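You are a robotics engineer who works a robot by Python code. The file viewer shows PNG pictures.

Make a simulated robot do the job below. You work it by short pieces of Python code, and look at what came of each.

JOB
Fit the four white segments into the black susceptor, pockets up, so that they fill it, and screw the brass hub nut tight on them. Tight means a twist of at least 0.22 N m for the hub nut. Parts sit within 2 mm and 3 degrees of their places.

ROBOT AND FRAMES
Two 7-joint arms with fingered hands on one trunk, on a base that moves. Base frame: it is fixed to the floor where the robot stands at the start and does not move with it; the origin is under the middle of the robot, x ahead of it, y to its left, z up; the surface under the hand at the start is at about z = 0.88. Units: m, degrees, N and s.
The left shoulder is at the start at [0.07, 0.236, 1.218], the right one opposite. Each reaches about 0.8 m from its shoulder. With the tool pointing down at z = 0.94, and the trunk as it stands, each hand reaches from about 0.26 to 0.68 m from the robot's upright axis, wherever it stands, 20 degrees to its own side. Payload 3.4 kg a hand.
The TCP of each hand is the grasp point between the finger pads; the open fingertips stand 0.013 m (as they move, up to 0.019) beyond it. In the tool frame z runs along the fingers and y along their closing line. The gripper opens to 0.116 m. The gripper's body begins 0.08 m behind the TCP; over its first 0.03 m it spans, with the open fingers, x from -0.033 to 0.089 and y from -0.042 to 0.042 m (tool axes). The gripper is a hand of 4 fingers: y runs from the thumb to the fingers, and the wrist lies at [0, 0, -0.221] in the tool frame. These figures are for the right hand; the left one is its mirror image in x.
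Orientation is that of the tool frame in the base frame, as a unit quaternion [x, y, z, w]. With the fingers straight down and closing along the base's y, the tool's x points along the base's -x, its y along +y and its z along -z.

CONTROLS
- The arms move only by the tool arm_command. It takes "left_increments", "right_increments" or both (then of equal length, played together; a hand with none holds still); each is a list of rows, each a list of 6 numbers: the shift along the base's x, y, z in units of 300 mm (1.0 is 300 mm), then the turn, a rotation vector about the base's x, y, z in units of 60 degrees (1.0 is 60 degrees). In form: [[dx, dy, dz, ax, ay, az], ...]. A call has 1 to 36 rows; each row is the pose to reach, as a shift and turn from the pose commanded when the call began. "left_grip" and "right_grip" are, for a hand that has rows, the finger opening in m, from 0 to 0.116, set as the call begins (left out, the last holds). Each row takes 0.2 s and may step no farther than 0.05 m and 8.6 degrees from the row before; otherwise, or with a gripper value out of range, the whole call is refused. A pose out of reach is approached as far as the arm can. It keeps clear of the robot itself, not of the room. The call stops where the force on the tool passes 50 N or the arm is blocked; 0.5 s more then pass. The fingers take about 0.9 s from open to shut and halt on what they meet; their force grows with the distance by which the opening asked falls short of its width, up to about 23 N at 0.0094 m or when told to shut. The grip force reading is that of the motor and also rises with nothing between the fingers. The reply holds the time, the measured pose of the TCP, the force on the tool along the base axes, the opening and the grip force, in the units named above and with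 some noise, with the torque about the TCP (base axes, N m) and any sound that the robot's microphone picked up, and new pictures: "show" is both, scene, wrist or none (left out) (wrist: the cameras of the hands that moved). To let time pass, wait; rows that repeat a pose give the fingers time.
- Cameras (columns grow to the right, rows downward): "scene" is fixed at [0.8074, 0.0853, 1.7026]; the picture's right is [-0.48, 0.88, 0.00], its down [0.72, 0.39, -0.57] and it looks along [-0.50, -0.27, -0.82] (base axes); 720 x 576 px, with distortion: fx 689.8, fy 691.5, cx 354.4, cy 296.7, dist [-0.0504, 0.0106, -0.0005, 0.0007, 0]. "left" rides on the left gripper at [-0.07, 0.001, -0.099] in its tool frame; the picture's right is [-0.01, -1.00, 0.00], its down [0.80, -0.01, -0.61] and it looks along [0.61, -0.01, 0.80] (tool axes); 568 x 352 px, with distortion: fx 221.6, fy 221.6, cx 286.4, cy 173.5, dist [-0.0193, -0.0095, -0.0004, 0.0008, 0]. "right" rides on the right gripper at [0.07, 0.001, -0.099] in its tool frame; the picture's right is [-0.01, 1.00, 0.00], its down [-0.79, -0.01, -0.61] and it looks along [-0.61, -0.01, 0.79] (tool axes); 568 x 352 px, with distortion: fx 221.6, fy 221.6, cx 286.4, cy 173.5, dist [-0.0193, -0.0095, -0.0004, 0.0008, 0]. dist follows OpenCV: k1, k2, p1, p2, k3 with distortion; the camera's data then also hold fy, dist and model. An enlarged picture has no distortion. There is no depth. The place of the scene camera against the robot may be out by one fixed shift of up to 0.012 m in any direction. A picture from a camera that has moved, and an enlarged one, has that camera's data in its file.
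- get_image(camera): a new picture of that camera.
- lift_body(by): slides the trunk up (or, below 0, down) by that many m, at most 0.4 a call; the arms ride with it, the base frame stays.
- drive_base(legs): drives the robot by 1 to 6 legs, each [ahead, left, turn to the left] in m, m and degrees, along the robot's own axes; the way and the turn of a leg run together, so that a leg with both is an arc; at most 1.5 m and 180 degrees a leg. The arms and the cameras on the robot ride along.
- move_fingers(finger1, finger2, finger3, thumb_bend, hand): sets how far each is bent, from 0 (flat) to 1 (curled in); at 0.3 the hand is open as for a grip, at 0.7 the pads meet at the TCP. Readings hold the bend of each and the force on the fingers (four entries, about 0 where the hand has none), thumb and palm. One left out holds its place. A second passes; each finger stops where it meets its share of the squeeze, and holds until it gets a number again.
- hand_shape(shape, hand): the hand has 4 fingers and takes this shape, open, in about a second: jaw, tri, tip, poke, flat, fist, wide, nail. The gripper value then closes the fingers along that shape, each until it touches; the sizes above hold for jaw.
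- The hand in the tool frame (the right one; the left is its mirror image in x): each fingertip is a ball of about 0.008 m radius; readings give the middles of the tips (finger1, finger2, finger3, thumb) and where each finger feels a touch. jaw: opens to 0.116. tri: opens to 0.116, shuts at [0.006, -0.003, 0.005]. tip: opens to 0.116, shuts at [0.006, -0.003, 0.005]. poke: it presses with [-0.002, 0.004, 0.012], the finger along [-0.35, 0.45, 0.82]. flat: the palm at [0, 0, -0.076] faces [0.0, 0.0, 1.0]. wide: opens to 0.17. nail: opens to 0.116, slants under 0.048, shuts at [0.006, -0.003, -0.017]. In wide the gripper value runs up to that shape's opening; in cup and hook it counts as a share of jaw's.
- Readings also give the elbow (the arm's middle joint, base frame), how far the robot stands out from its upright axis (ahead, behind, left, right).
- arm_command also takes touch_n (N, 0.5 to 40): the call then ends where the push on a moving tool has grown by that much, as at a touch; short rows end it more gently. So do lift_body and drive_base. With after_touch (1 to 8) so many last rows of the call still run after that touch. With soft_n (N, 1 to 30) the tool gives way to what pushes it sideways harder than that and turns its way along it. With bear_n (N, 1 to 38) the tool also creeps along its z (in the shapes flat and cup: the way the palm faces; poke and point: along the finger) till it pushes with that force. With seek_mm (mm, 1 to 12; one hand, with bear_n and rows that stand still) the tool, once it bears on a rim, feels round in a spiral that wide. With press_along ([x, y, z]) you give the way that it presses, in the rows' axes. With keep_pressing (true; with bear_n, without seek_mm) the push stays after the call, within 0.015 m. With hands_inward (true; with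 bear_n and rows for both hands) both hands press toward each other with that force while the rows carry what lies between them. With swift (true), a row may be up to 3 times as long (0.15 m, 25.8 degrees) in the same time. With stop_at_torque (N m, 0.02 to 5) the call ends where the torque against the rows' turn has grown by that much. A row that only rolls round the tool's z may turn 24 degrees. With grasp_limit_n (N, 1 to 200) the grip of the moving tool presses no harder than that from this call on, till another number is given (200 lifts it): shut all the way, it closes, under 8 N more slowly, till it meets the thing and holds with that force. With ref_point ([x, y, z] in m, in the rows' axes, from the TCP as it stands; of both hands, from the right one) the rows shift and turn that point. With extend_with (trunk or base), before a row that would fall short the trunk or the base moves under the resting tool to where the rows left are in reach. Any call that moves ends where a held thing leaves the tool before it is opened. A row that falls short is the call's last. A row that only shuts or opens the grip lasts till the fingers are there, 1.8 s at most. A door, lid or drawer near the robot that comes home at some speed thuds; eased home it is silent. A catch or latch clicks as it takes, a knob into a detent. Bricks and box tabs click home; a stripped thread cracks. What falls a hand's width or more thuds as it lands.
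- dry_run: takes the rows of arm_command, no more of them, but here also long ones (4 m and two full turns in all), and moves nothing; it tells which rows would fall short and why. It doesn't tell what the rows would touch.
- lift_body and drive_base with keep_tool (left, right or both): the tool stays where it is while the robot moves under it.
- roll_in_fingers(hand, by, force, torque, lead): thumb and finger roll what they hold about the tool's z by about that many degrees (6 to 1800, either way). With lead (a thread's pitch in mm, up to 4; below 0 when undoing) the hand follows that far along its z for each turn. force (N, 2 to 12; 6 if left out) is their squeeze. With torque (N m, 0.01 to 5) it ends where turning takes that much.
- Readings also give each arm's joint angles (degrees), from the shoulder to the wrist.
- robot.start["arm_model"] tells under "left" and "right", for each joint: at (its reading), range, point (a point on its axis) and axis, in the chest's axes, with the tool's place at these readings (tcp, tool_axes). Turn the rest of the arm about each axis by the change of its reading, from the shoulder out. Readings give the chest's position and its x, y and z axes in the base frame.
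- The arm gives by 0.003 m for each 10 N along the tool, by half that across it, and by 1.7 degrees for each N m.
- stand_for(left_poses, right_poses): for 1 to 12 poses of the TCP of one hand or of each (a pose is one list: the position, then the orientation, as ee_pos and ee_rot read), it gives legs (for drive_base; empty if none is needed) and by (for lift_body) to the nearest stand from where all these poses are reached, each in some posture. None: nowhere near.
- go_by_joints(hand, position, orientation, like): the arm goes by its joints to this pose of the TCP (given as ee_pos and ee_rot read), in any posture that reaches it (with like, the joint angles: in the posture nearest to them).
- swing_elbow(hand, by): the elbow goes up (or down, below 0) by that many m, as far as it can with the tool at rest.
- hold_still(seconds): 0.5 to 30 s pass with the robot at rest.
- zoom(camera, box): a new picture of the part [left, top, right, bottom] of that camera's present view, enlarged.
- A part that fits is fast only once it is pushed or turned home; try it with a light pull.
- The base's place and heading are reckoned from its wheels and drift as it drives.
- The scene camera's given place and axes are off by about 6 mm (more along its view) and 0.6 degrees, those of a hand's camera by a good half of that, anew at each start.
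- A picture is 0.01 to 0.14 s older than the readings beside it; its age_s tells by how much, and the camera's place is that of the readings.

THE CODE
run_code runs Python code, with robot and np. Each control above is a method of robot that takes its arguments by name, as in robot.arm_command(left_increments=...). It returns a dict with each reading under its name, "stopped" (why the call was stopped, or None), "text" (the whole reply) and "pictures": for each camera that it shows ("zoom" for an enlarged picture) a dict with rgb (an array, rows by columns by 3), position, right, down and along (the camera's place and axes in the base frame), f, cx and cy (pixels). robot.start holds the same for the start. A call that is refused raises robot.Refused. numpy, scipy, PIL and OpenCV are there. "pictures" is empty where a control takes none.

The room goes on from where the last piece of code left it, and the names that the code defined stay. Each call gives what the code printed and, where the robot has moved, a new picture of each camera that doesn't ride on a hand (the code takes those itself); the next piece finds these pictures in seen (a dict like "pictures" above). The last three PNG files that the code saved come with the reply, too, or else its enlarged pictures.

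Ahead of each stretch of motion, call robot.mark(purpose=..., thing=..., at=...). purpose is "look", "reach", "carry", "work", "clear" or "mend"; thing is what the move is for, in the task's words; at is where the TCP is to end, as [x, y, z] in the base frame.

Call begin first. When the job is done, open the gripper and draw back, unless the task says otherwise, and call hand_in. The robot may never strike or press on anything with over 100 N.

Request:
begin()

```text
The code runs in /workdir/runs/start0.
time_s: 0.0
left_ee_pos: [0.4756, 0.0107, 1.2231]
left_ee_rot: [0.0, 1.0, 0.001, -0.001]
left_wrist_force: [-0.5, -0.7, 1.2]
left_moment: [0.0, 0.02, 0.0]
left_opening: 0.116
left_gripper_force: 0.0
left_shape: jaw
left_bend: [0.3, 0.3, 0.3, 0.3]
left_finger forces: [0.0, 0.0, 0.0, 0.0, 0.0, 0.0]
left_fingertips: [[-0.0194, 0.0662, 0.005], [0.0189, 0.0662, 0.0049], [0.0191, -0.0662, 0.0055], [-0.0196, -0.0659, 0.0051]]
left_joint angles: [114.4, 9.0, -82.1, 66.9, -71.4, 109.5, -27.2]
left_elbow: [0.3183, 0.2492, 1.3369]
right_ee_pos: [0.3239, -0.3457, 1.1487]
right_ee_rot: [0.001, 1.0, 0.001, -0.002]
right_wrist_force: [0.3, 0.2, 0.0]
right_moment: [-0.04, 0.0, 0.01]
right_opening: 0.116
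right_gripper_force: 0.0
right_shape: jaw
right_bend: [0.3, 0.3, 0.3, 0.3]
right_finger forces: [0.0, 0.1, 0.1, 0.0, 0.0, 0.1]
right_fingertips: [[0.0183, 0.0663, 0.0053], [-0.0196, 0.0662, 0.0045], [-0.0191, -0.0661, 0.0053], [0.0193, -0.0655, 0.0051]]
right_joint angles: [21.6, 106.4, 3.3, 126.0, -62.3, 100.6, 125.9]
right_elbow: [0.0685, -0.4988, 1.3018]
trunk travel left (down, up): [-0.725, 0.215]
robot x, y, heading: [0.0021, -0.0032, 0.0]
stands out: [0.57, 0.263, 0.317, 0.574]
chest position: [0.0034, -0.002, 1.2172]
chest axes: [[1.0, 0.0, -0.0023], [0.0, 1.0, 0.0014], [0.0023, -0.0014, 1.0]]
at 0 s; pictures: scene
```

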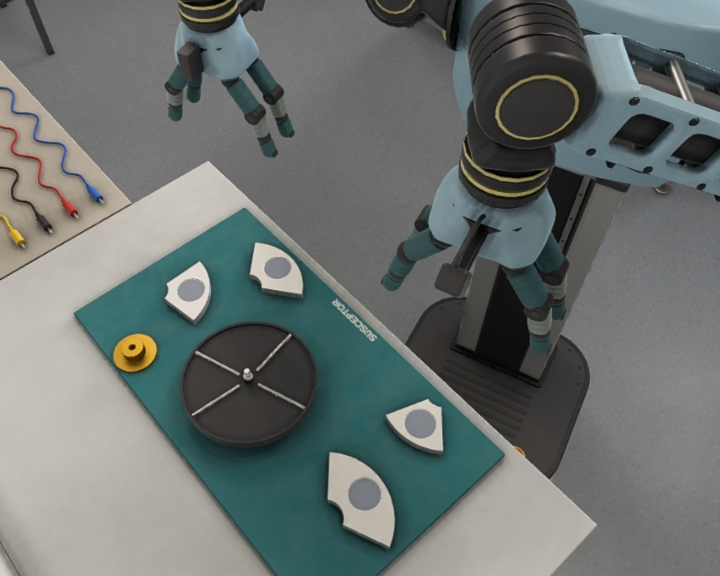

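```python
from PIL import Image
import cv2, json
print(robot.start.keys())
print(robot.start['arm_model'])
P=robot.start['pictures']
for k,v in P.items():
    print(k,{a:b for a,b in v.items() if a!='rgb'})
z=robot.zoom(camera='scene',box=[100,220,340,460])
print({a:b for a,b in z['pictures']['zoom'].items() if a!='rgb'})
Image.fromarray(z['pictures']['zoom']['rgb']).save('z1.png')
l=robot.get_image(camera='left');r=robot.get_image(camera='right')
Image.fromarray(l['pictures']['left']['rgb']).save('l.png')
Image.fromarray(r['pictures']['right']['rgb']).save('r.png')
print({a:b for a,b in l['pictures']['left'].items() if a!='rgb'})
print({a:b for a,b in r['pictures']['right'].items() if a!='rgb'})
```

```text
dict_keys(['stopped', 'text', 'time_s', 'left_ee_pos', 'left_ee_rot', 'left_wrist_force', 'left_moment', 'left_opening', 'left_gripper_force', 'left_shape', 'left_bend', 'left_finger forces', 'left_fingertips', 'left_joint angles', 'left_elbow', 'right_ee_pos', 'right_ee_rot', 'right_wrist_force', 'right_moment', 'right_opening', 'right_gripper_force', 'right_shape', 'right_bend', 'right_finger forces', 'right_fingertips', 'right_joint angles', 'right_elbow', 'trunk travel left (down, up)', 'robot x, y, heading', 'stands out', 'chest position', 'chest axes', 'pictures', 'arm_model'])
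{'left': {'at': [114.43, 8.97, -82.12, 66.91, -71.38, 109.45, -27.16], 'range': [[-66.0, 170.0], [-23.0, 147.0], [-147.0, 147.0], [2.0, 144.0], [-164.0, 164.0], [-115.0, 115.0], [-172.0, 172.0]], 'point': [[0.0673, 0.1709, 0.0], [0.0673, 0.2378, -0.0001], [0.141, 0.2506, 0.0336], [0.3154, 0.2525, 0.1176], [0.3798, 0.1862, 0.1589], [0.4684, 0.0132, 0.2283], [0.4686, 0.0131, 0.1733]], 'axis': [[0.0, -1.0, 0.0014], [-0.4156, 0.0013, 0.9095], [-0.8984, -0.1565, -0.4103], [0.4312, -0.1367, -0.8919], [-0.4292, 0.8384, -0.336], [0.8898, 0.4564, 0.0022], [-0.0034, 0.0018, 1.0]], 'slides': [False, False, False, False, False, False, False], 'tcp': [0.4691, 0.0128, 0.0068], 'tool_axes': [[-1.0, 0.0, -0.0034], [0.0, 1.0, -0.0018], [0.0034, -0.0018, -1.0]]}, 'right': {'at': [21.61, 106.36, 3.28, 125.98, -62.29, 100.6, 125.92], 'range': [[-66.0, 170.0], [-23.0, 147.0], [-147.0, 147.0], [2.0, 144.0], [-164.0, 164.0], [-115.0, 115.0], [-172.0, 172.0]], 'point': [[0.0673, -0.1675, 0.0005], [0.0673, -0.2344, 0.0006], [0.0587, -0.3131, 0.0221], [0.0647, -0.4963, 0.0845], [0.1548, -0.4622, 0.1158], [0.319, -0.3431, 0.1541], [0.3192, -0.3432, 0.0991]], 'axis': [[0.0, -1.0, 0.0014], [-0.9289, -0.0005, -0.3703], [-0.1043, -0.9592, 0.263], [-0.4078, 0.2824, 0.8683], [0.7953, 0.577, 0.1859], [-0.5867, 0.8098, -0.0035], [0.0036, -0.0017, -1.0]], 'slides': [False, False, False, False, False, False, False], 'tcp': [0.3198, -0.3435, -0.0673], 'tool_axes': [[-1.0, 0.0, -0.0036], [0.0, 1.0, -0.0017], [0.0036, -0.0017, -1.0]]}}
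scene {'position': array([0.8074, 0.0853, 1.7026]), 'right': array([-0.4779,  0.8784,  0.    ]), 'down': array([ 0.7234,  0.3935, -0.5672]), 'along': array([-0.4983, -0.2711, -0.8236]), 'f': 689.8, 'cx': 354.4, 'cy': 296.7, 'fy': 691.5, 'dist': array([-0.0504,  0.0106, -0.0005,  0.0007,  0.    ]), 'model': 'radial', 'age_s': 0.05}
right {'position': array([ 0.2542, -0.3468,  1.246 ]), 'right': array([0.0091, 1.    , 0.0013]), 'down': array([ 0.7948, -0.008 ,  0.6068]), 'along': array([ 0.6068, -0.0045, -0.7948]), 'f': 221.6, 'cx': 286.4, 'cy': 173.5, 'fy': 221.6, 'dist': array([-0.0193, -0.0095, -0.0004,  0.0008,  0.    ]), 'model': 'radial', 'age_s': 0.049}
left {'position': array([0.5447, 0.0085, 1.3227]), 'right': array([ 9.4e-03, -1.0e+00, -6.0e-04]), 'down': array([-0.7943, -0.0078,  0.6075]), 'along': array([-0.6075, -0.0052, -0.7943]), 'f': 221.6, 'cx': 286.4, 'cy': 173.5, 'fy': 221.6, 'dist': array([-0.0193, -0.0095, -0.0004,  0.0008,  0.    ]), 'model': 'radial', 'age_s': 0.034}
{'position': array([0.8074, 0.0853, 1.7026]), 'right': array([-0.4779,  0.8784,  0.    ]), 'down': array([ 0.7234,  0.3935, -0.5672]), 'along': array([-0.4983, -0.2711, -0.8236]), 'f': 1650.9, 'cx': 684.8, 'cy': 184.3, 'age_s': 0.05}
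{'position': array([0.5447, 0.0085, 1.3227]), 'right': array([ 9.4e-03, -1.0e+00, -6.0e-04]), 'down': array([-0.7943, -0.0078,  0.6075]), 'along': array([-0.6075, -0.0052, -0.7943]), 'f': 221.6, 'cx': 286.4, 'cy': 173.5, 'fy': 221.6, 'dist': array([-0.0193, -0.0095, -0.0004,  0.0008,  0.    ]), 'model': 'radial', 'age_s': 0.034}
{'position': array([ 0.2542, -0.3468,  1.246 ]), 'right': array([0.0091, 1.    , 0.0013]), 'down': array([ 0.7948, -0.008 ,  0.6068]), 'along': array([ 0.6068, -0.0045, -0.7948]), 'f': 221.6, 'cx': 286.4, 'cy': 173.5, 'fy': 221.6, 'dist': array([-0.0193, -0.0095, -0.0004,  0.0008,  0.    ]), 'model': 'radial', 'age_s': 0.049}
at 0 s; pictures: z1.png, l.png, r.png
```

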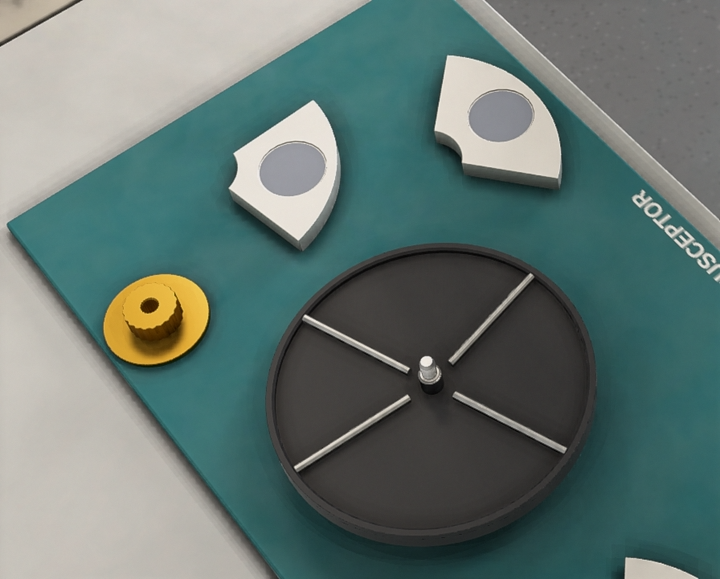

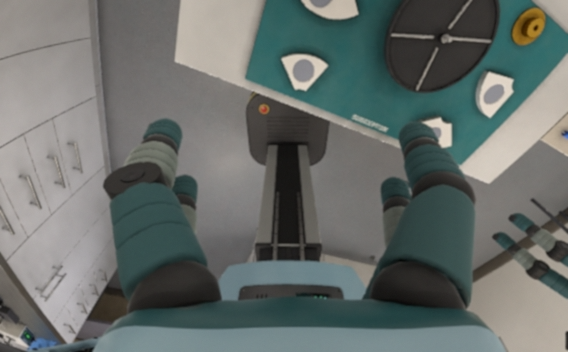

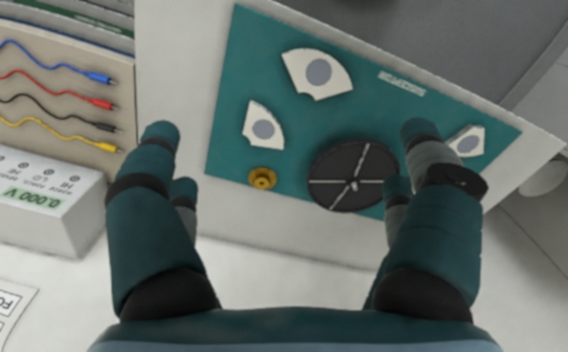

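```python
def zoom(cam,box,name):
    z=robot.zoom(camera=cam,box=box)['pictures']['zoom']
    Image.fromarray(z['rgb']).save(name)
    print(name,z['rgb'].shape,z['f'],z['cx'],z['cy'])
    return z
Z={}
Z['sus']=zoom('scene',[170,305,330,465],'a.png')
Z['s12']=zoom('scene',[150,220,320,356],'b.png')
Z['s34']=zoom('scene',[300,385,470,555],'c.png')
```

```text
a.png (579, 720, 3) 2480.8 737.8 -29.9
b.png (579, 720, 3) 2902.6 864.8 325.8
c.png (579, 720, 3) 2323.2 256.2 -296.9
at 0 s; pictures: a.png, b.png, c.png
```

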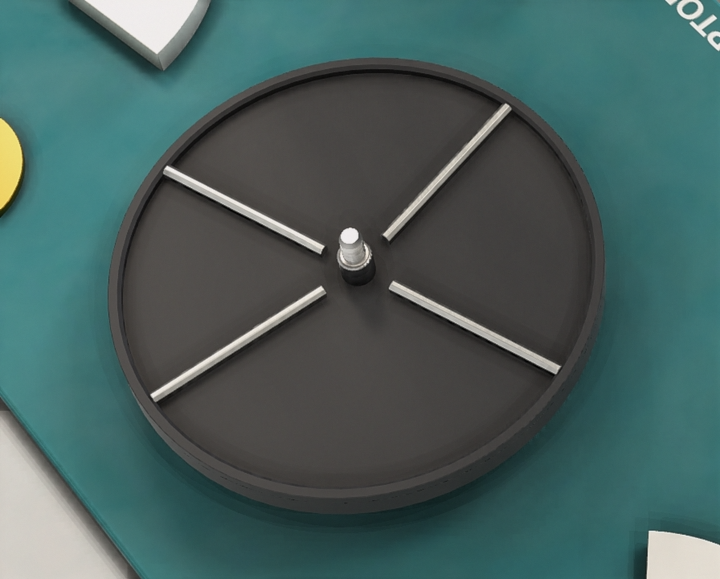

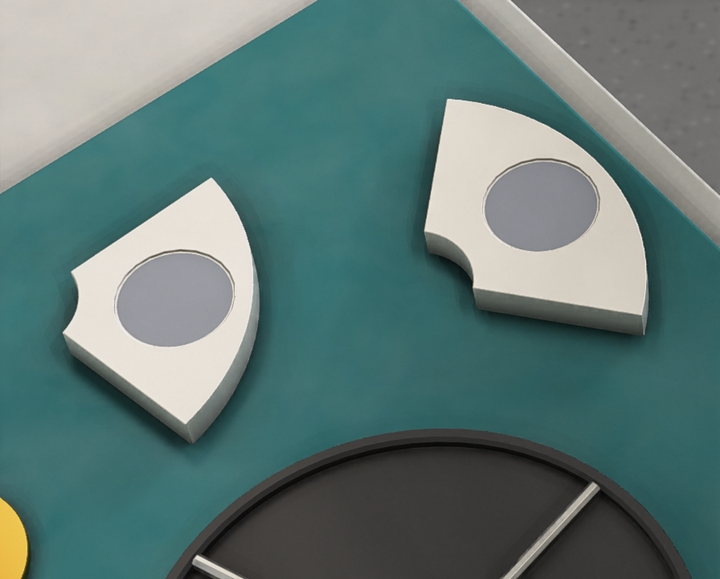

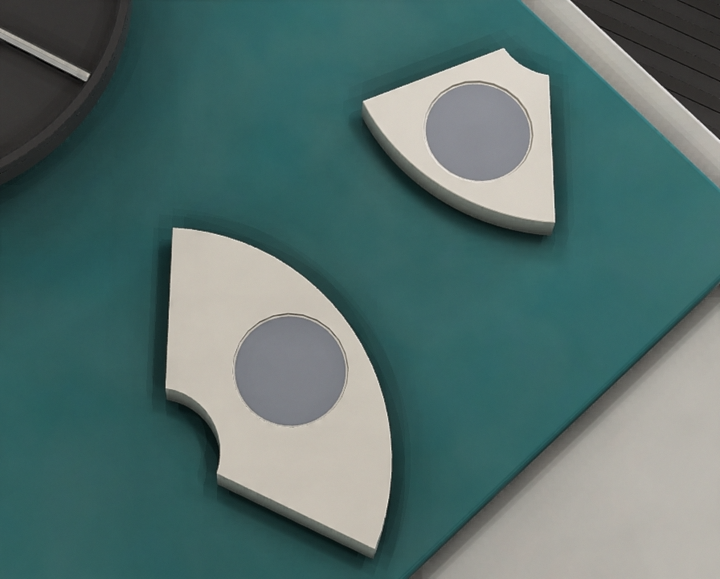

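```python
Z['Rsus']=zoom('right',[295,130,415,220],'a.png')
Z['Rs12']=zoom('right',[230,40,370,200],'b.png')
Z['Lsus']=zoom('left',[375,0,555,125],'c.png')
```

```text
a.png (351, 568, 3) 857.4 16.7 169.5
b.png (351, 568, 3) 481.5 254.1 293.2
c.png (351, 568, 3) 528.9 -183.7 467.0
at 0 s; pictures: a.png, b.png, c.png
```

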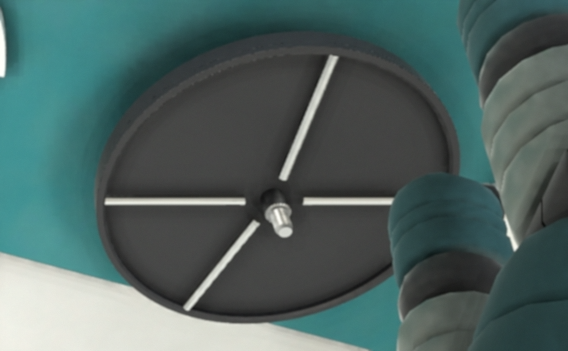

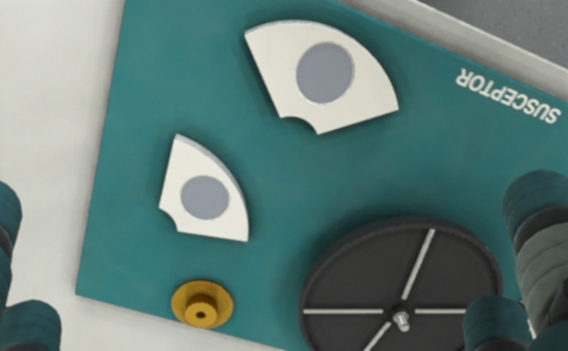

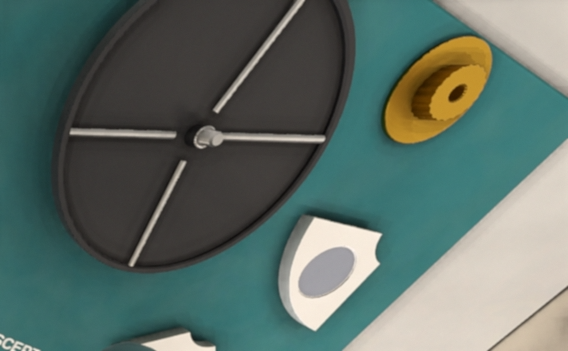

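```python
def ray(c,u,v):
    f=c['f'];fy=c.get('fy',f)
    if 'dist' in c:
        K=np.array([[f,0,c['cx']],[0,fy,c['cy']],[0,0,1]])
        x,y=cv2.undistortPoints(np.array([[[u,v]]],float),K,np.array(c['dist'],float))[0,0]
    else:
        x,y=(u-c['cx'])/f,(v-c['cy'])/fy
    d=x*np.array(c['right'])+y*np.array(c['down'])+np.array(c['along'])
    return np.array(c['position'],float),d/np.linalg.norm(d)
def onz(c,u,v,z):
    o,d=ray(c,u,v);return o+d*(z-o[2])/d[2]
def tri(*obs):
    A=np.zeros((3,3));b=np.zeros(3);rs=[]
    for c,u,v in obs:
        o,d=ray(c,u,v);M=np.eye(3)-np.outer(d,d);A+=M;b+=M@o;rs.append((o,M))
    p=np.linalg.solve(A,b)
    return p,[round(float(np.linalg.norm(M@(p-o)))*1000,1) for o,M in rs]
def proj(c,p):
    q=np.asarray(p,float)-np.array(c['position'])
    z=q@np.array(c['along']);x=q@np.array(c['right'])/z;y=q@np.array(c['down'])/z
    if 'dist' in c:
        k1,k2,p1,p2,k3=c['dist'];r2=x*x+y*y;s=1+k1*r2+k2*r2*r2+k3*r2**3
        x,y=x*s+2*p1*x*y+p2*(r2+2*x*x),y*s+p1*(r2+2*y*y)+2*p2*x*y
    return np.stack([c['f']*x+c['cx'],c.get('fy',c['f'])*y+c['cy']],-1)
np.set_printoptions(precision=4,suppress=True)
S,R_,L_=Z['sus'],Z['Rsus'],Z['Lsus']
pts={'studtop':[(S,350,236),(R_,284,231),(L_,217,139)],
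'ribA out':[(S,166,170),(R_,105,202),(L_,325,139)],
'ribA in':[(S,323,249),(R_,245,201)],
'ribB out':[(S,508,105),(R_,335,56),(L_,132,265)],
'ribB in':[(S,386,237),(R_,284,179),(L_,183,161)],
'ribC out':[(S,558,370),(L_,70,131)],
'ribC in':[(S,392,285),(R_,304,201),(L_,176,134)],
'ribD out':[(S,153,398),(R_,187,308)],
'ribD in':[(S,323,289),(R_,256,223),(L_,217,110)],
'seg1 c':[(Z['s12'],212,178),(Z['Rs12'],176,134),(L_,316,331)],
'seg1 c2':[(Z['s12'],187,424),(Z['Rs12'],248,241),(L_,313,217)],
'seg1 i':[(Z['s12'],72,272),(Z['Rs12'],159,208),(L_,380,262)],
'seg1 i2':[(Z['s12'],63,334),(Z['Rs12'],178,232),(L_,382,234)],
'seg2 c':[(Z['s12'],447,99),(Z['Rs12'],245,35)],
'seg2 c2':[(Z['s12'],643,315),(Z['Rs12'],398,110)],
'nut':[(Z['Rs12'],200,314),(L_,457,93),(z['pictures']['zoom'],149.5,305.5)]}
for k,o in pts.items():
    print(k,*tri(*o), 'RL' if len(o)==3 else '', tri(*[q for q in o if q[0]['position'][2]<1.5])[0] if len(o)==3 else '')
```

```text
studtop [ 0.5127 -0.2273  0.9543] [2.9, 0.6, 2.8] RL [ 0.5111 -0.2285  0.9565]
ribA out [ 0.5123 -0.3076  0.9339] [3.5, 0.5, 3.6] RL [ 0.5097 -0.3077  0.9373]
ribA in [ 0.5144 -0.2399  0.931 ] [0.3, 0.3]  
ribB out [ 0.4334 -0.2152  0.9349] [2.9, 0.8, 2.5] RL [ 0.4326 -0.2167  0.9369]
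ribB in [ 0.4988 -0.2246  0.9337] [3.0, 0.7, 2.9] RL [ 0.4972 -0.2258  0.9361]
ribC out [ 0.5134 -0.1468  0.9318] [3.6, 3.6]  
ribC in [ 0.5131 -0.213   0.9333] [3.5, 0.1, 3.5] RL [ 0.5112 -0.2145  0.9361]
ribD out [ 0.5887 -0.2591  0.9297] [0.2, 0.2]  
ribD in [ 0.526  -0.2332  0.9334] [3.5, 0.6, 3.3] RL [ 0.5241 -0.2345  0.9361]
seg1 c [ 0.3737 -0.4056  0.9039] [3.6, 2.9, 3.0] RL [ 0.3718 -0.4036  0.9078]
seg1 c2 [ 0.4611 -0.354   0.9039] [2.8, 0.7, 2.9] RL [ 0.4591 -0.3531  0.907 ]
seg1 i [ 0.4301 -0.4236  0.9043] [2.9, 0.9, 2.9] RL [ 0.4281 -0.4219  0.9077]
seg1 i2 [ 0.4513 -0.4108  0.9049] [3.7, 0.8, 3.9] RL [ 0.4486 -0.4089  0.9092]
seg2 c [ 0.3094 -0.353   0.9045] [0.4, 0.4]  
seg2 c2 [ 0.3561 -0.2463  0.903 ] [1.3, 1.3]  
nut [ 0.5366 -0.3999  0.9071] [1.4, 4.0, 3.8] RL [ 0.533  -0.398   0.9114]
at 0 s; pictures: none, as the robot has not moved
```

```python
Z['hub']=zoom('scene',[190,330,310,426],'a.png')
Z['nut']=zoom('scene',[75,305,195,401],'b.png')
Z['rimn']=zoom('scene',[190,380,310,476],'c.png')
```

```text
a.png (579, 720, 3) 4109.1 984.4 -196.0
b.png (579, 720, 3) 4058.0 1660.3 -44.5
c.png (579, 720, 3) 4100.5 984.4 -493.4
at 0 s; pictures: a.png, b.png, c.png
```

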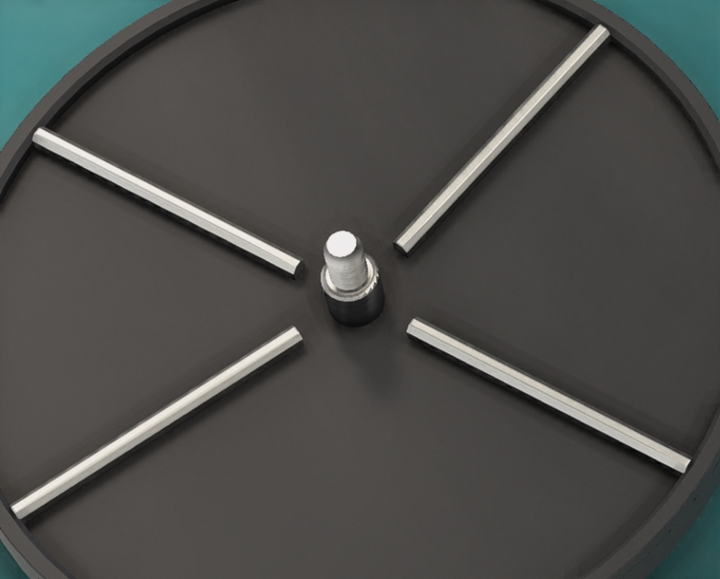

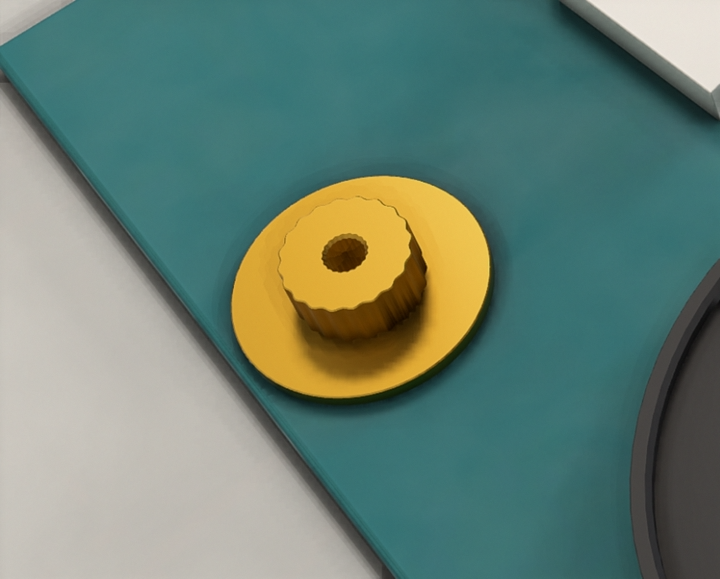

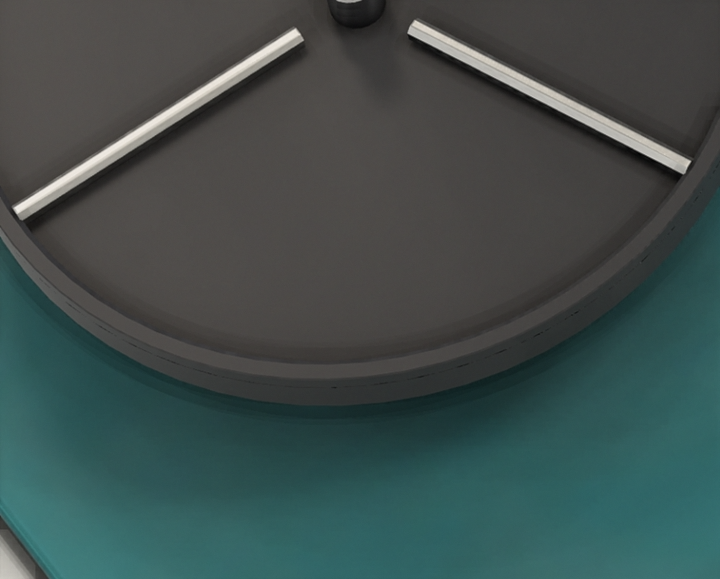

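```python
Z['s1']=zoom('scene',[130,245,250,341],'a.png')
Z['s2']=zoom('scene',[215,222,335,318],'b.png')
Z['s3']=zoom('scene',[355,378,475,474],'c.png')
Z['s4']=zoom('scene',[292,445,432,557],'d.png')
```

```text
a.png (579, 720, 3) 4094.8 1340.5 311.0
b.png (579, 720, 3) 4123.4 835.7 448.7
c.png (579, 720, 3) 4120.6 -3.6 -484.1
d.png (579, 720, 3) 3518.6 321.1 -756.8
at 0 s; pictures: b.png, c.png, d.png
```

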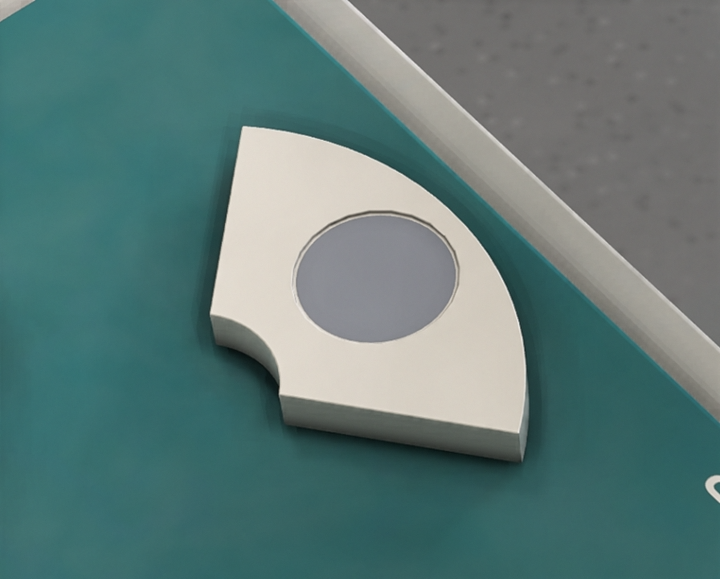

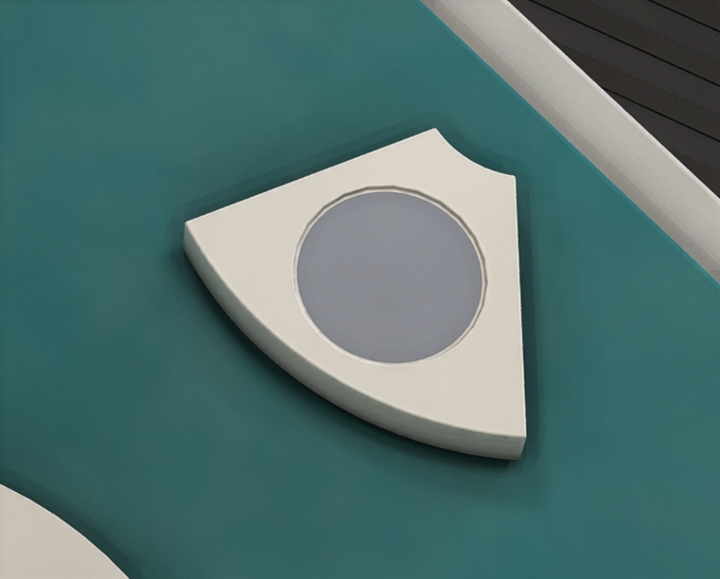

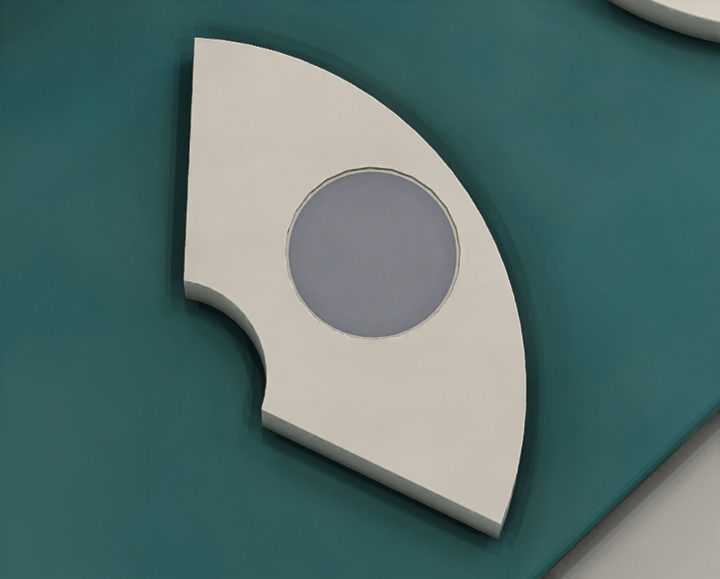

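```python
from scipy.optimize import least_squares
from scipy.ndimage import map_coordinates, gaussian_filter
def seg_curves(cx,cy,phi,a,Ri,Ro,g,z,n=24):
    # phi, a in deg
    ph=np.radians(phi);h=np.radians(a)/2
    cur=[]
    for R in (Ro,Ri):
        hh=h-np.arcsin(g/R)
        t=ph+np.linspace(-hh,hh,n if R==Ro else n//2)
        cur.append(np.c_[cx+R*np.cos(t),cy+R*np.sin(t),np.full(len(t),z)])
    for s in (-1,1):
        t=ph+s*h;u=np.array([np.cos(t),np.sin(t)]);nn=-s*np.array([-u[1],u[0]])
        r=np.linspace(np.sqrt(Ri**2-g*g),np.sqrt(Ro**2-g*g),n//2+4)
        q=np.array([cx,cy])+r[:,None]*u+g*nn
        cur.append(np.c_[q,np.full(len(r),z)])
    return cur
def circ(cx,cy,R,z,n=48,t0=0,t1=360):
    t=np.radians(np.linspace(t0,t1,n));return np.c_[cx+R*np.cos(t),cy+R*np.sin(t),np.full(n,z)]
def draw(c,curves,name,col=(255,0,0),scale=1,gain=1):
    im=np.clip(c['rgb'].astype(float)*gain,0,255).astype(np.uint8)
    if scale!=1: im=cv2.resize(im,None,fx=scale,fy=scale,interpolation=cv2.INTER_CUBIC)
    im=np.ascontiguousarray(im)
    for cu in curves:
        uv=(proj(c,cu)+0.5)*scale-0.5
        cv2.polylines(im,[np.round(uv*16).astype(np.int32)],False,col,1,cv2.LINE_AA,4)
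    Image.fromarray(im).save(name)
def edges(c,curves,w=5,sig=0.8,trim=1,chan=None,thr=4):
    im=c['rgb'].astype(float)
    G=gaussian_filter(im.mean(2) if chan is None else chan(im),sig)
    out=[]
    for i,cu in enumerate(curves):
        uv=proj(c,cu);tg=np.gradient(uv,axis=0);tg/=np.linalg.norm(tg,axis=1)[:,None];nr=np.c_[-tg[:,1],tg[:,0]]
        for j in range(trim,len(cu)-trim):
            s=np.arange(-w-1,w+1.01,0.25);q=uv[j]+s[:,None]*nr[j]
            if q.min()<1 or q[:,0].max()>G.shape[1]-2 or q[:,1].max()>G.shape[0]-2: continue
            v=map_coordinates(G,[q[:,1],q[:,0]],order=3,prefilter=False);d=np.abs(np.gradient(v))*4
            k=np.argmax(d[4:-4])+4
            if d[k]<thr or k in(4,len(d)-5): continue
            den=d[k-1]-2*d[k]+d[k+1];off=0.5*(d[k-1]-d[k+1])/den if den<0 else 0
            out.append((i,j,uv[j]+(s[k]+off*.25)*nr[j],nr[j]))
    return out
def fit(model,x0,cams,ws=(6,3,2),scale=None,**kw):
    x=np.array(x0,float)
    for w in ws:
        E=[edges(c,model(x),w=w,**kw) for c in cams]
        def res(x):
            cu=model(x);r=[]
            for c,e in zip(cams,E):
                uv=[proj(c,q) for q in cu]
                r+=[(uv[i][j]-p)@n for i,j,p,n in e]
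            return np.array(r)
        s=least_squares(res,x,loss='soft_l1',f_scale=0.4,x_scale='jac');x=s.x
    return x,float(np.median(np.abs(s.fun))),len(s.fun)
corn={'s2':[(244,126),(519,433),(211,314),(280,395)],'s3':[(186,222),(526,436),(436,128),(515,177)],'s4':[(195,38),(501,525),(184,281),(262,409)]}
def init_from(c,cs,z):
    o1,o2,i1,i2=[onz(c,u,v,z)[:2] for u,v in cs]
    d1=(o1-i1)/np.linalg.norm(o1-i1);d2=(o2-i2)/np.linalg.norm(o2-i2)
    t=np.linalg.solve(np.c_[d1,-d2],i2-i1);ap=i1+t[0]*d1
    m=d1+d2;phi=np.degrees(np.arctan2(m[1],m[0]));a=np.degrees(np.arccos(d1@d2))
    return [ap[0],ap[1],phi,a,np.linalg.norm(i1-ap),np.linalg.norm(o1-ap),0.0]
SEG={}
for k in ['s1','s2','s3','s4']:
    x0=init_from(Z[k],corn[k],0.904) if k in corn else init_from(Z['s12'],[(212,178),(187,424),(72,272),(63,334)],0.904)
    x,e,n=fit(lambda x:seg_curves(*x,0.904),x0,[Z[k]])
    SEG[k]=x;print(k,x,e,n)
    draw(Z[k],seg_curves(*x,0.904),k+'.png')
# thickness
def zof(c,p,u,v):
    o,d=ray(c,u,v);t=((p[:2]-o[:2])@d[:2])/(d[:2]@d[:2]);return (o+t*d)[2]
for k,(a,b) in {'s2':((519,433),(523,462)),'s2 ':((280,395),(284,423)),'s3':((526,436),(521,458)),'s4':((262,409),(262,425))}.items():
    c=Z[k.strip()];p=onz(c,*a,0.904);print(k,0.904-zof(c,p,*b))
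```

```text
code7:9: RuntimeWarning: invalid value encountered in arcsin
  hh=h-np.arcsin(g/R)
code7:14: RuntimeWarning: invalid value encountered in sqrt
  r=np.linspace(np.sqrt(Ri**2-g*g),np.sqrt(Ro**2-g*g),n//2+4)
s1 [  0.4531  -0.4335 121.077   81.9556   0.022    0.0804   0.0024] 0.0739497925073131 60
s2 [  0.3831  -0.3216 156.6067  98.007    0.0226   0.0809   0.0029] 0.1707160697734097 60
s3 [ 0.3994 -0.0075 -6.3482 66.0954  0.0227  0.0809  0.0028] 0.04969500872799602 60
s4 [  0.6137  -0.0597 150.298  114.0096   0.0224   0.0809   0.0027] 0.0858942902865458 60
s2 0.012145789970150034
s2  0.01150219149728482
s3 0.011671182455745499
s4 0.01231590390305004
at 0 s; pictures: s2.png, s3.png, s4.png
```

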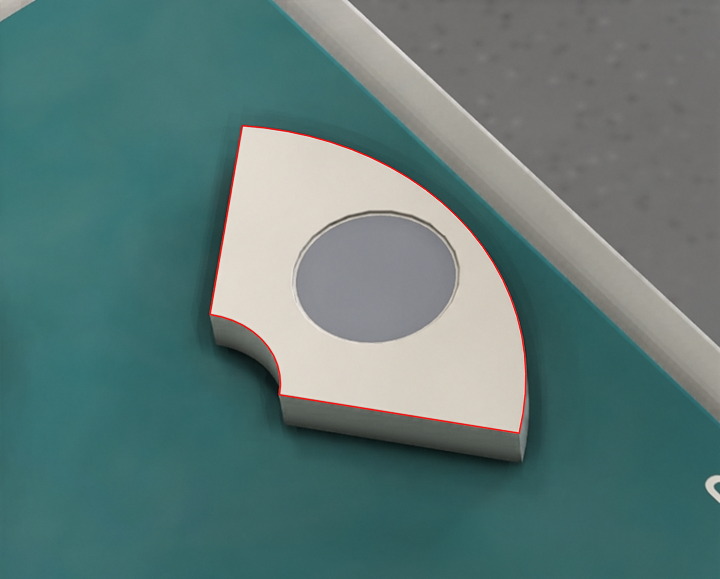

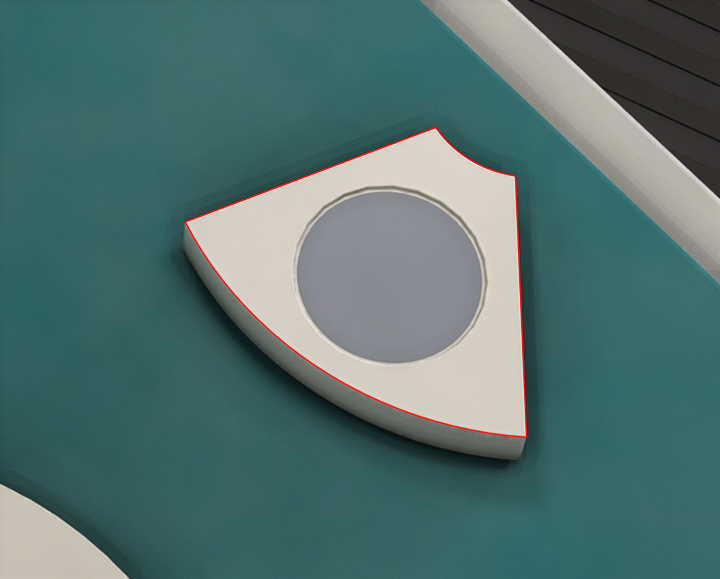

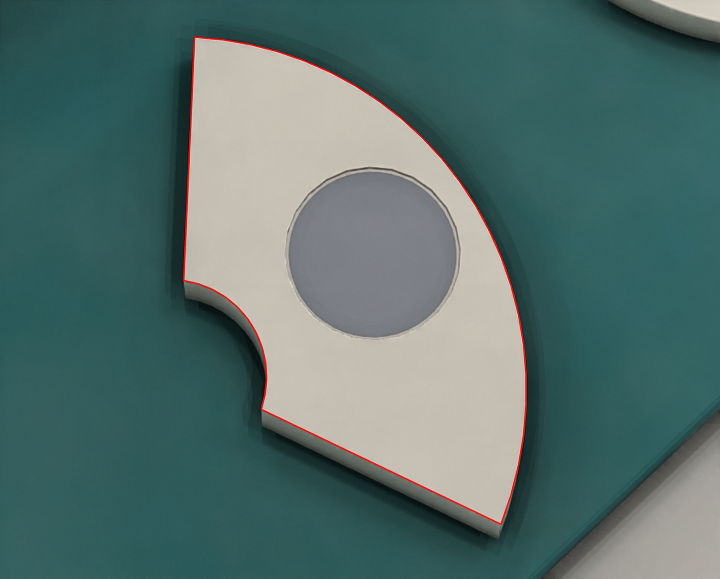

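```python
H=Z['hub']
# rib ridge lines through brightness centroid
def ribline(c,p0,p1,z):
    G=c['rgb'].astype(float).mean(2);p0=np.array(p0,float);p1=np.array(p1,float)
    t=(p1-p0)/np.linalg.norm(p1-p0);n=np.array([-t[1],t[0]]);A=[];B=[]
    for f in np.linspace(.08,.92,25):
        q=p0+f*(p1-p0);s=np.arange(-20,20,.25);qq=q+s[:,None]*n
        v=map_coordinates(G,[qq[:,1],qq[:,0]],order=1);m=v>135
        A.append(onz(c,*(q+s[m].min()*n),z));B.append(onz(c,*(q+s[m].max()*n),z))
    A=np.array(A);B=np.array(B);M=(A+B)/2
    d=np.linalg.svd(M-M.mean(0))[2][0]; 
    if d@(M[-1]-M[0])<0:d=-d
    nn=np.array([-d[1],d[0],0])
    return M.mean(0),d,abs(((A-B)@nn).mean())
zr=0.933
RB={'A':ribline(H,(298,266),(37,134),zr),'B':ribline(H,(400,246),(605,31),zr),'C':ribline(H,(411,326),(688,465),zr),'D':ribline(H,(298,333),(15,512),zr)}
A_=np.zeros((2,2));b_=np.zeros(2)
for k,(m,d,w) in RB.items():
    print(k,np.degrees(np.arctan2(d[1],d[0])),w);M=np.eye(2)-np.outer(d[:2],d[:2]);A_+=M;b_+=M@m[:2]
C0=np.linalg.solve(A_,b_);print('centre',C0)
for nm,uv in {'stud top':(341.5,243.5),'collar top':(350,279),'collar base':(356,302)}.items():
    print(nm,zof(H,np.r_[C0,0],*uv))
for nm,(a,b,zz) in {'stud':((323,258),(366,252),.95),'top':((327,244),(356,243),.955),'collar':((321,283),(379,275),.94)}.items():
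    print(nm,np.linalg.norm(onz(H,*a,zz)-onz(H,*b,zz)))
for k,uv in {'Ain':(298,266),'Aout':(37,134),'Bin':(400,246),'Bout':(605,31),'Cin':(411,326),'Cout':(688,465),'Din':(298,333),'Dout':(15,512)}.items():
    print(k,np.linalg.norm(onz(H,*uv,zr)[:2]-C0))
draw(Z['sus'],[circ(*C0,0.082,0.934),circ(*C0,0.087,0.934),circ(*C0,0.082,0.929)],'a.png',scale=2,gain=2)
Zt=zoom('scene',[190,300,310,396],'t.png');Z['rimf']=Zt
draw(Zt,[],'b.png',gain=2.5,scale=2)
draw(Z['rimn'],[],'c.png',gain=2.5,scale=2)
```

```text
A -90.06464693969282 0.003338949025544428
B 171.89646045331912 0.0031926141597750195
C 89.94181871026282 0.0032592822968463956
D -24.120188610837136 0.0034465595110777557
centre [ 0.5154 -0.2243]
stud top 0.9560141642939919
collar top 0.9406843346964355
collar base 0.9304475779762984
stud 0.008877866373252573
top 0.005950584775744619
collar 0.012088103467109606
Ain 0.014400022588672914
Aout 0.08178409518734447
Bin 0.014784733863923656
Bout 0.08174828279676286
Cin 0.014294593676973983
Cout 0.08149920200581197
Din 0.013925925706578607
Dout 0.08122339522662242
t.png (579, 720, 3) 4112.0 984.6 -17.4
at 0 s; pictures: t.png, b.png, c.png
```

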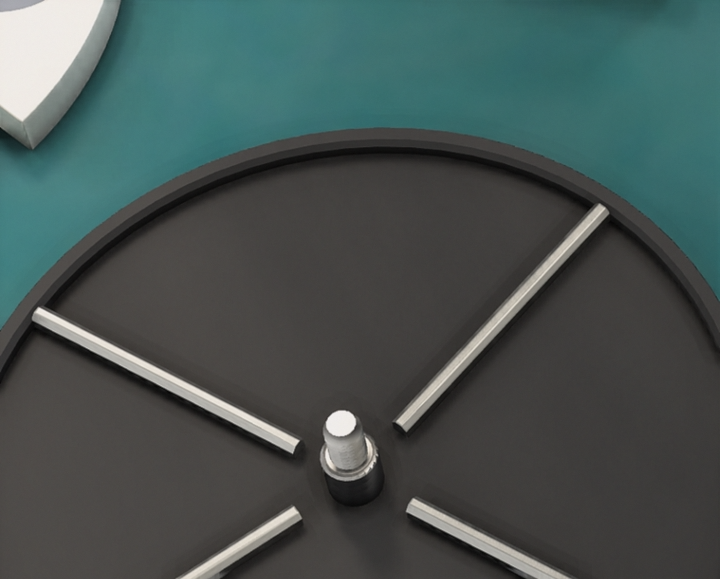

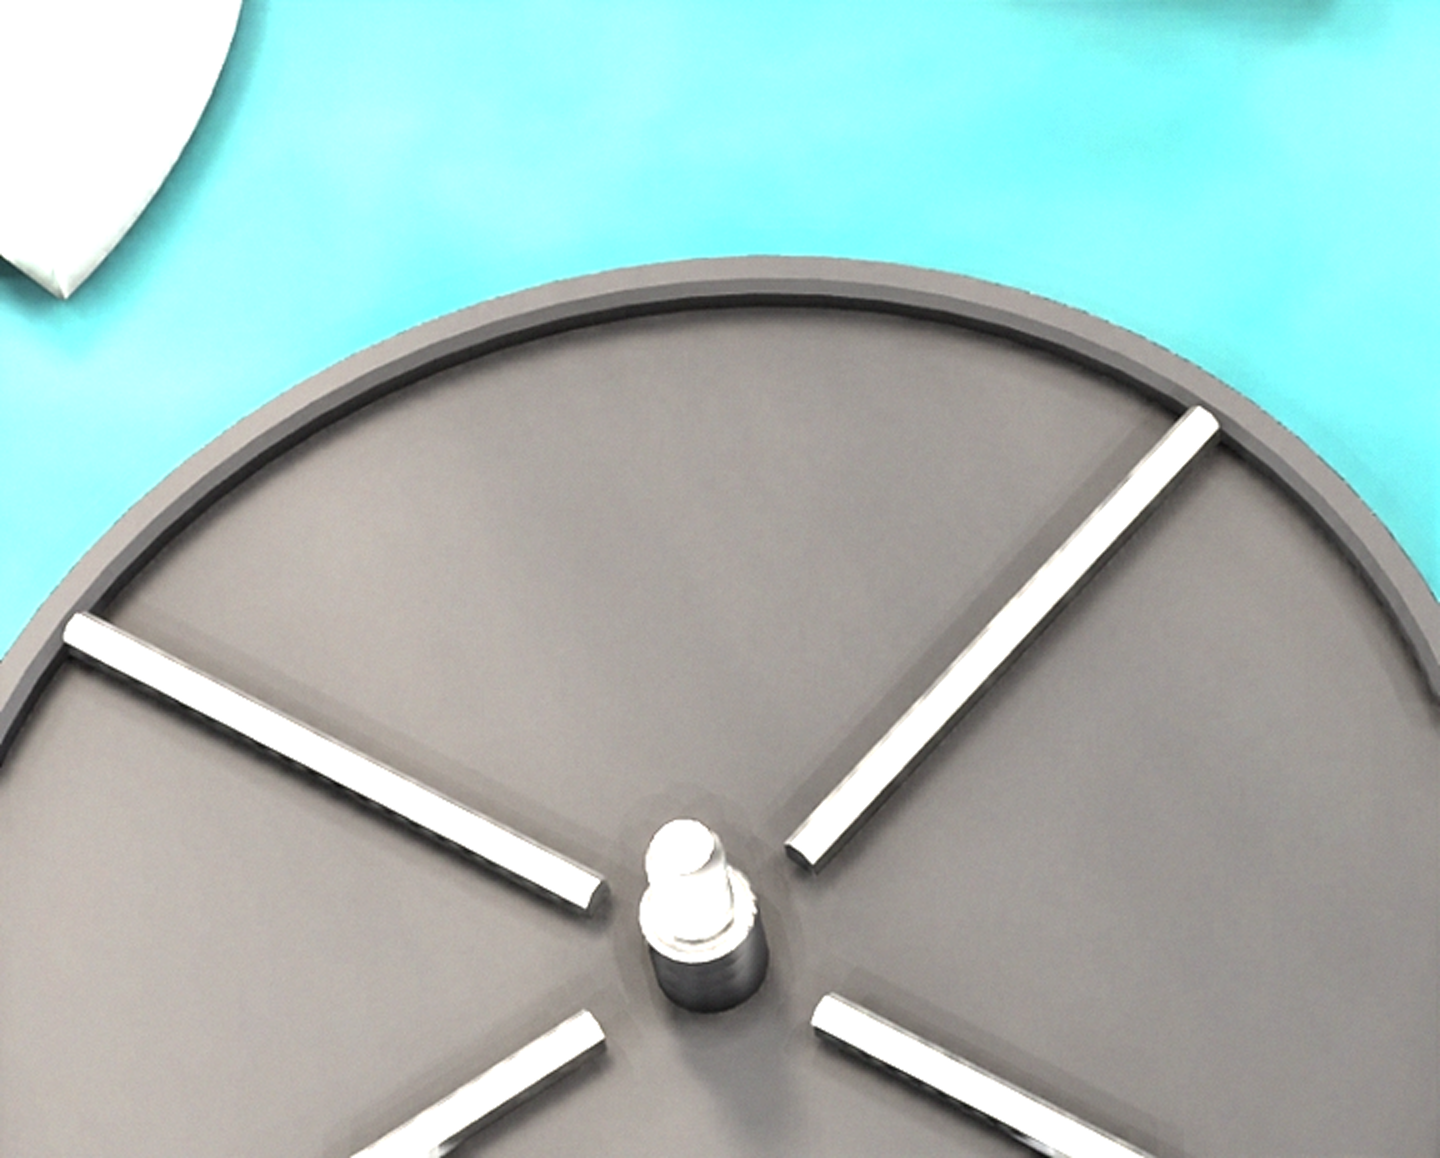

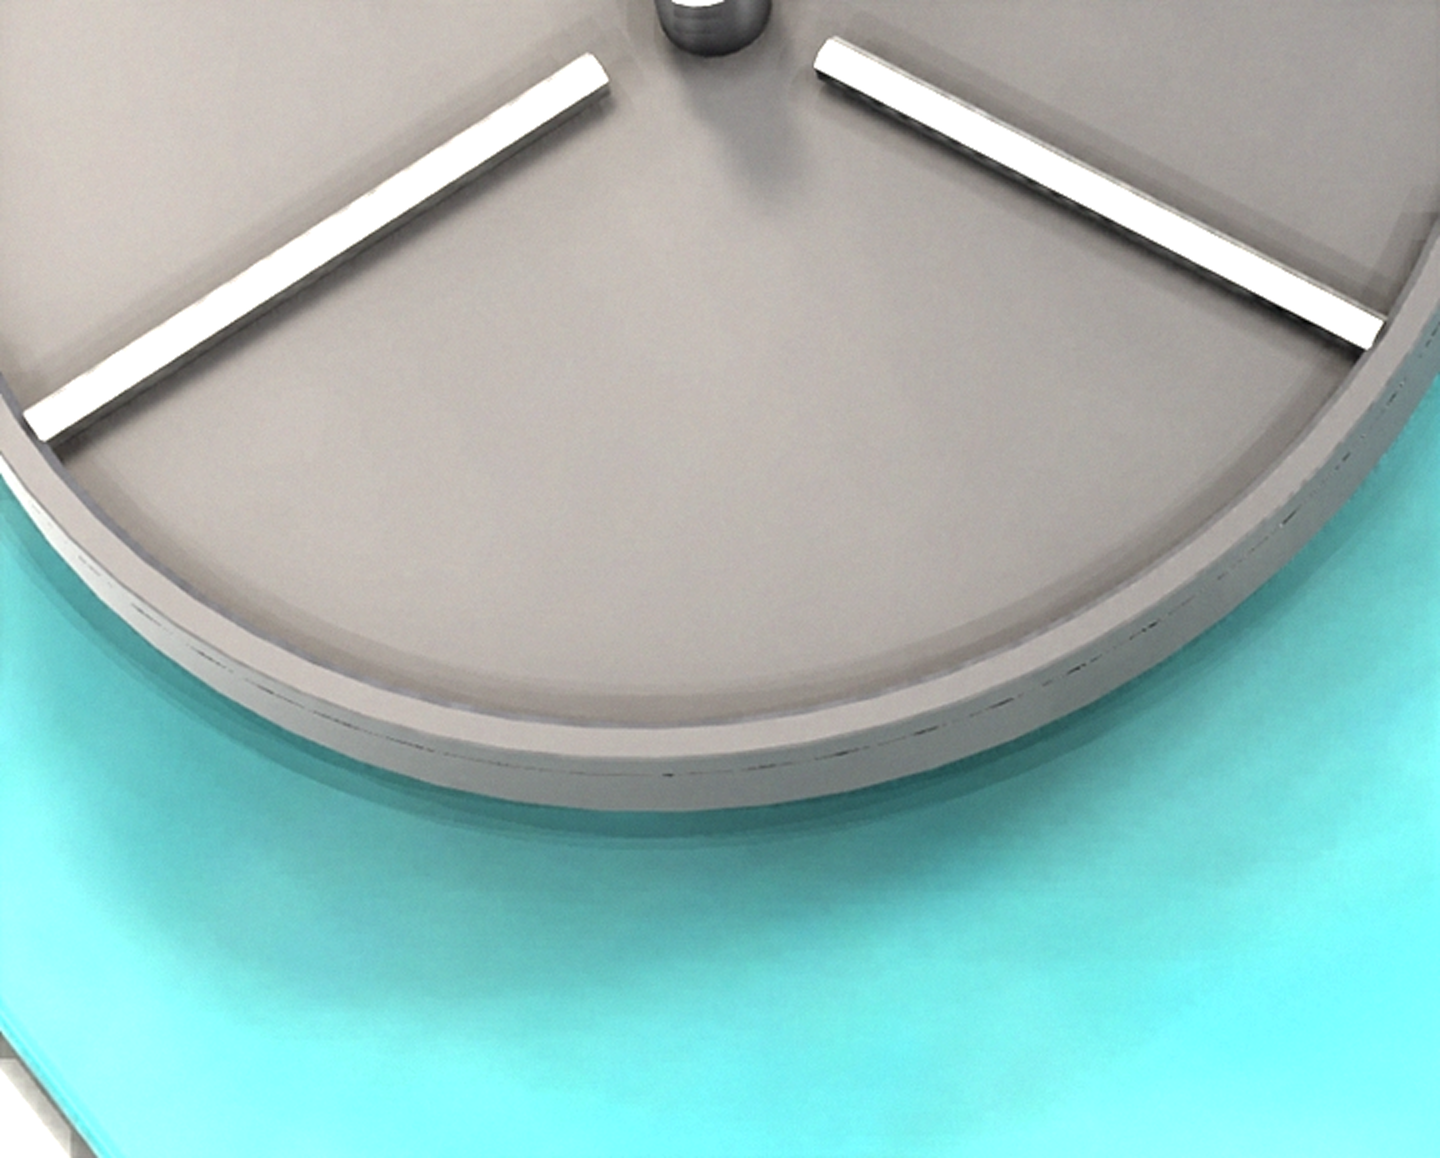

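```python
robot.mark(purpose='reach',thing='white segment (82 degrees)',at=[0.425,-0.388,0.905])
r=robot.hand_shape(shape='tri',hand='right')
print(r['text'])
im=robot.get_image(camera='right')['pictures']['right']
Image.fromarray(cv2.resize(im['rgb'],None,fx=2,fy=2,interpolation=cv2.INTER_CUBIC)).save('a.png')
zoom('scene',[130,20,330,180],'b.png');
```

```text
time_s: 0.9
left_ee_pos: [0.4756, 0.0111, 1.2231]
left_ee_rot: [0.0, 1.0, 0.001, -0.001]
left_wrist_force: [0.2, 0.0, -0.5]
left_moment: [-0.03, -0.01, -0.03]
left_opening: 0.116
left_gripper_force: 0.1
left_shape: jaw
left_bend: [0.3, 0.3, 0.3, 0.3]
left_finger forces: [0.1, 0.0, 0.0, 0.0, 0.1, 0.1]
left_fingertips: [[-0.0194, 0.0662, 0.005], [0.0189, 0.0662, 0.0049], [0.0191, -0.0662, 0.0055], [-0.0196, -0.0659, 0.0051]]
left_joint angles: [114.4, 9.0, -82.1, 66.9, -71.4, 109.5, -27.2]
left_elbow: [0.3196, 0.2499, 1.3362]
right_ee_pos: [0.3236, -0.3454, 1.1491]
right_ee_rot: [0.001, 1.0, 0.001, -0.002]
right_wrist_force: [0.5, 1.0, 0.4]
right_moment: [0.03, -0.03, -0.01]
right_opening: 0.116
right_gripper_force: 0.0
right_shape: tri
right_bend: [0.3, 0.3, 0.3, 0.3]
right_finger forces: [0.1, 0.1, 0.0, 0.0, 0.0, 0.0]
right_fingertips: [[0.0183, 0.0663, 0.0053], [-0.0196, 0.0662, 0.0045], [-0.0191, -0.0661, 0.0053], [0.0193, -0.0655, 0.0051]]
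right_joint angles: [21.6, 106.4, 3.3, 126.0, -62.2, 100.7, 126.0]
right_elbow: [0.0685, -0.4988, 1.3018]
trunk travel left (down, up): [-0.725, 0.215]
robot x, y, heading: [0.0021, -0.0032, 0.0]
stands out: [0.57, 0.263, 0.317, 0.573]
chest position: [0.0035, -0.002, 1.2172]
chest axes: [[1.0, 0.0, -0.0023], [0.0, 1.0, 0.0014], [0.0023, -0.0014, 1.0]]
b.png (579, 720, 3) 2445.6 806.5 991.3
at 1 s; pictures: scene, a.png, b.png
```

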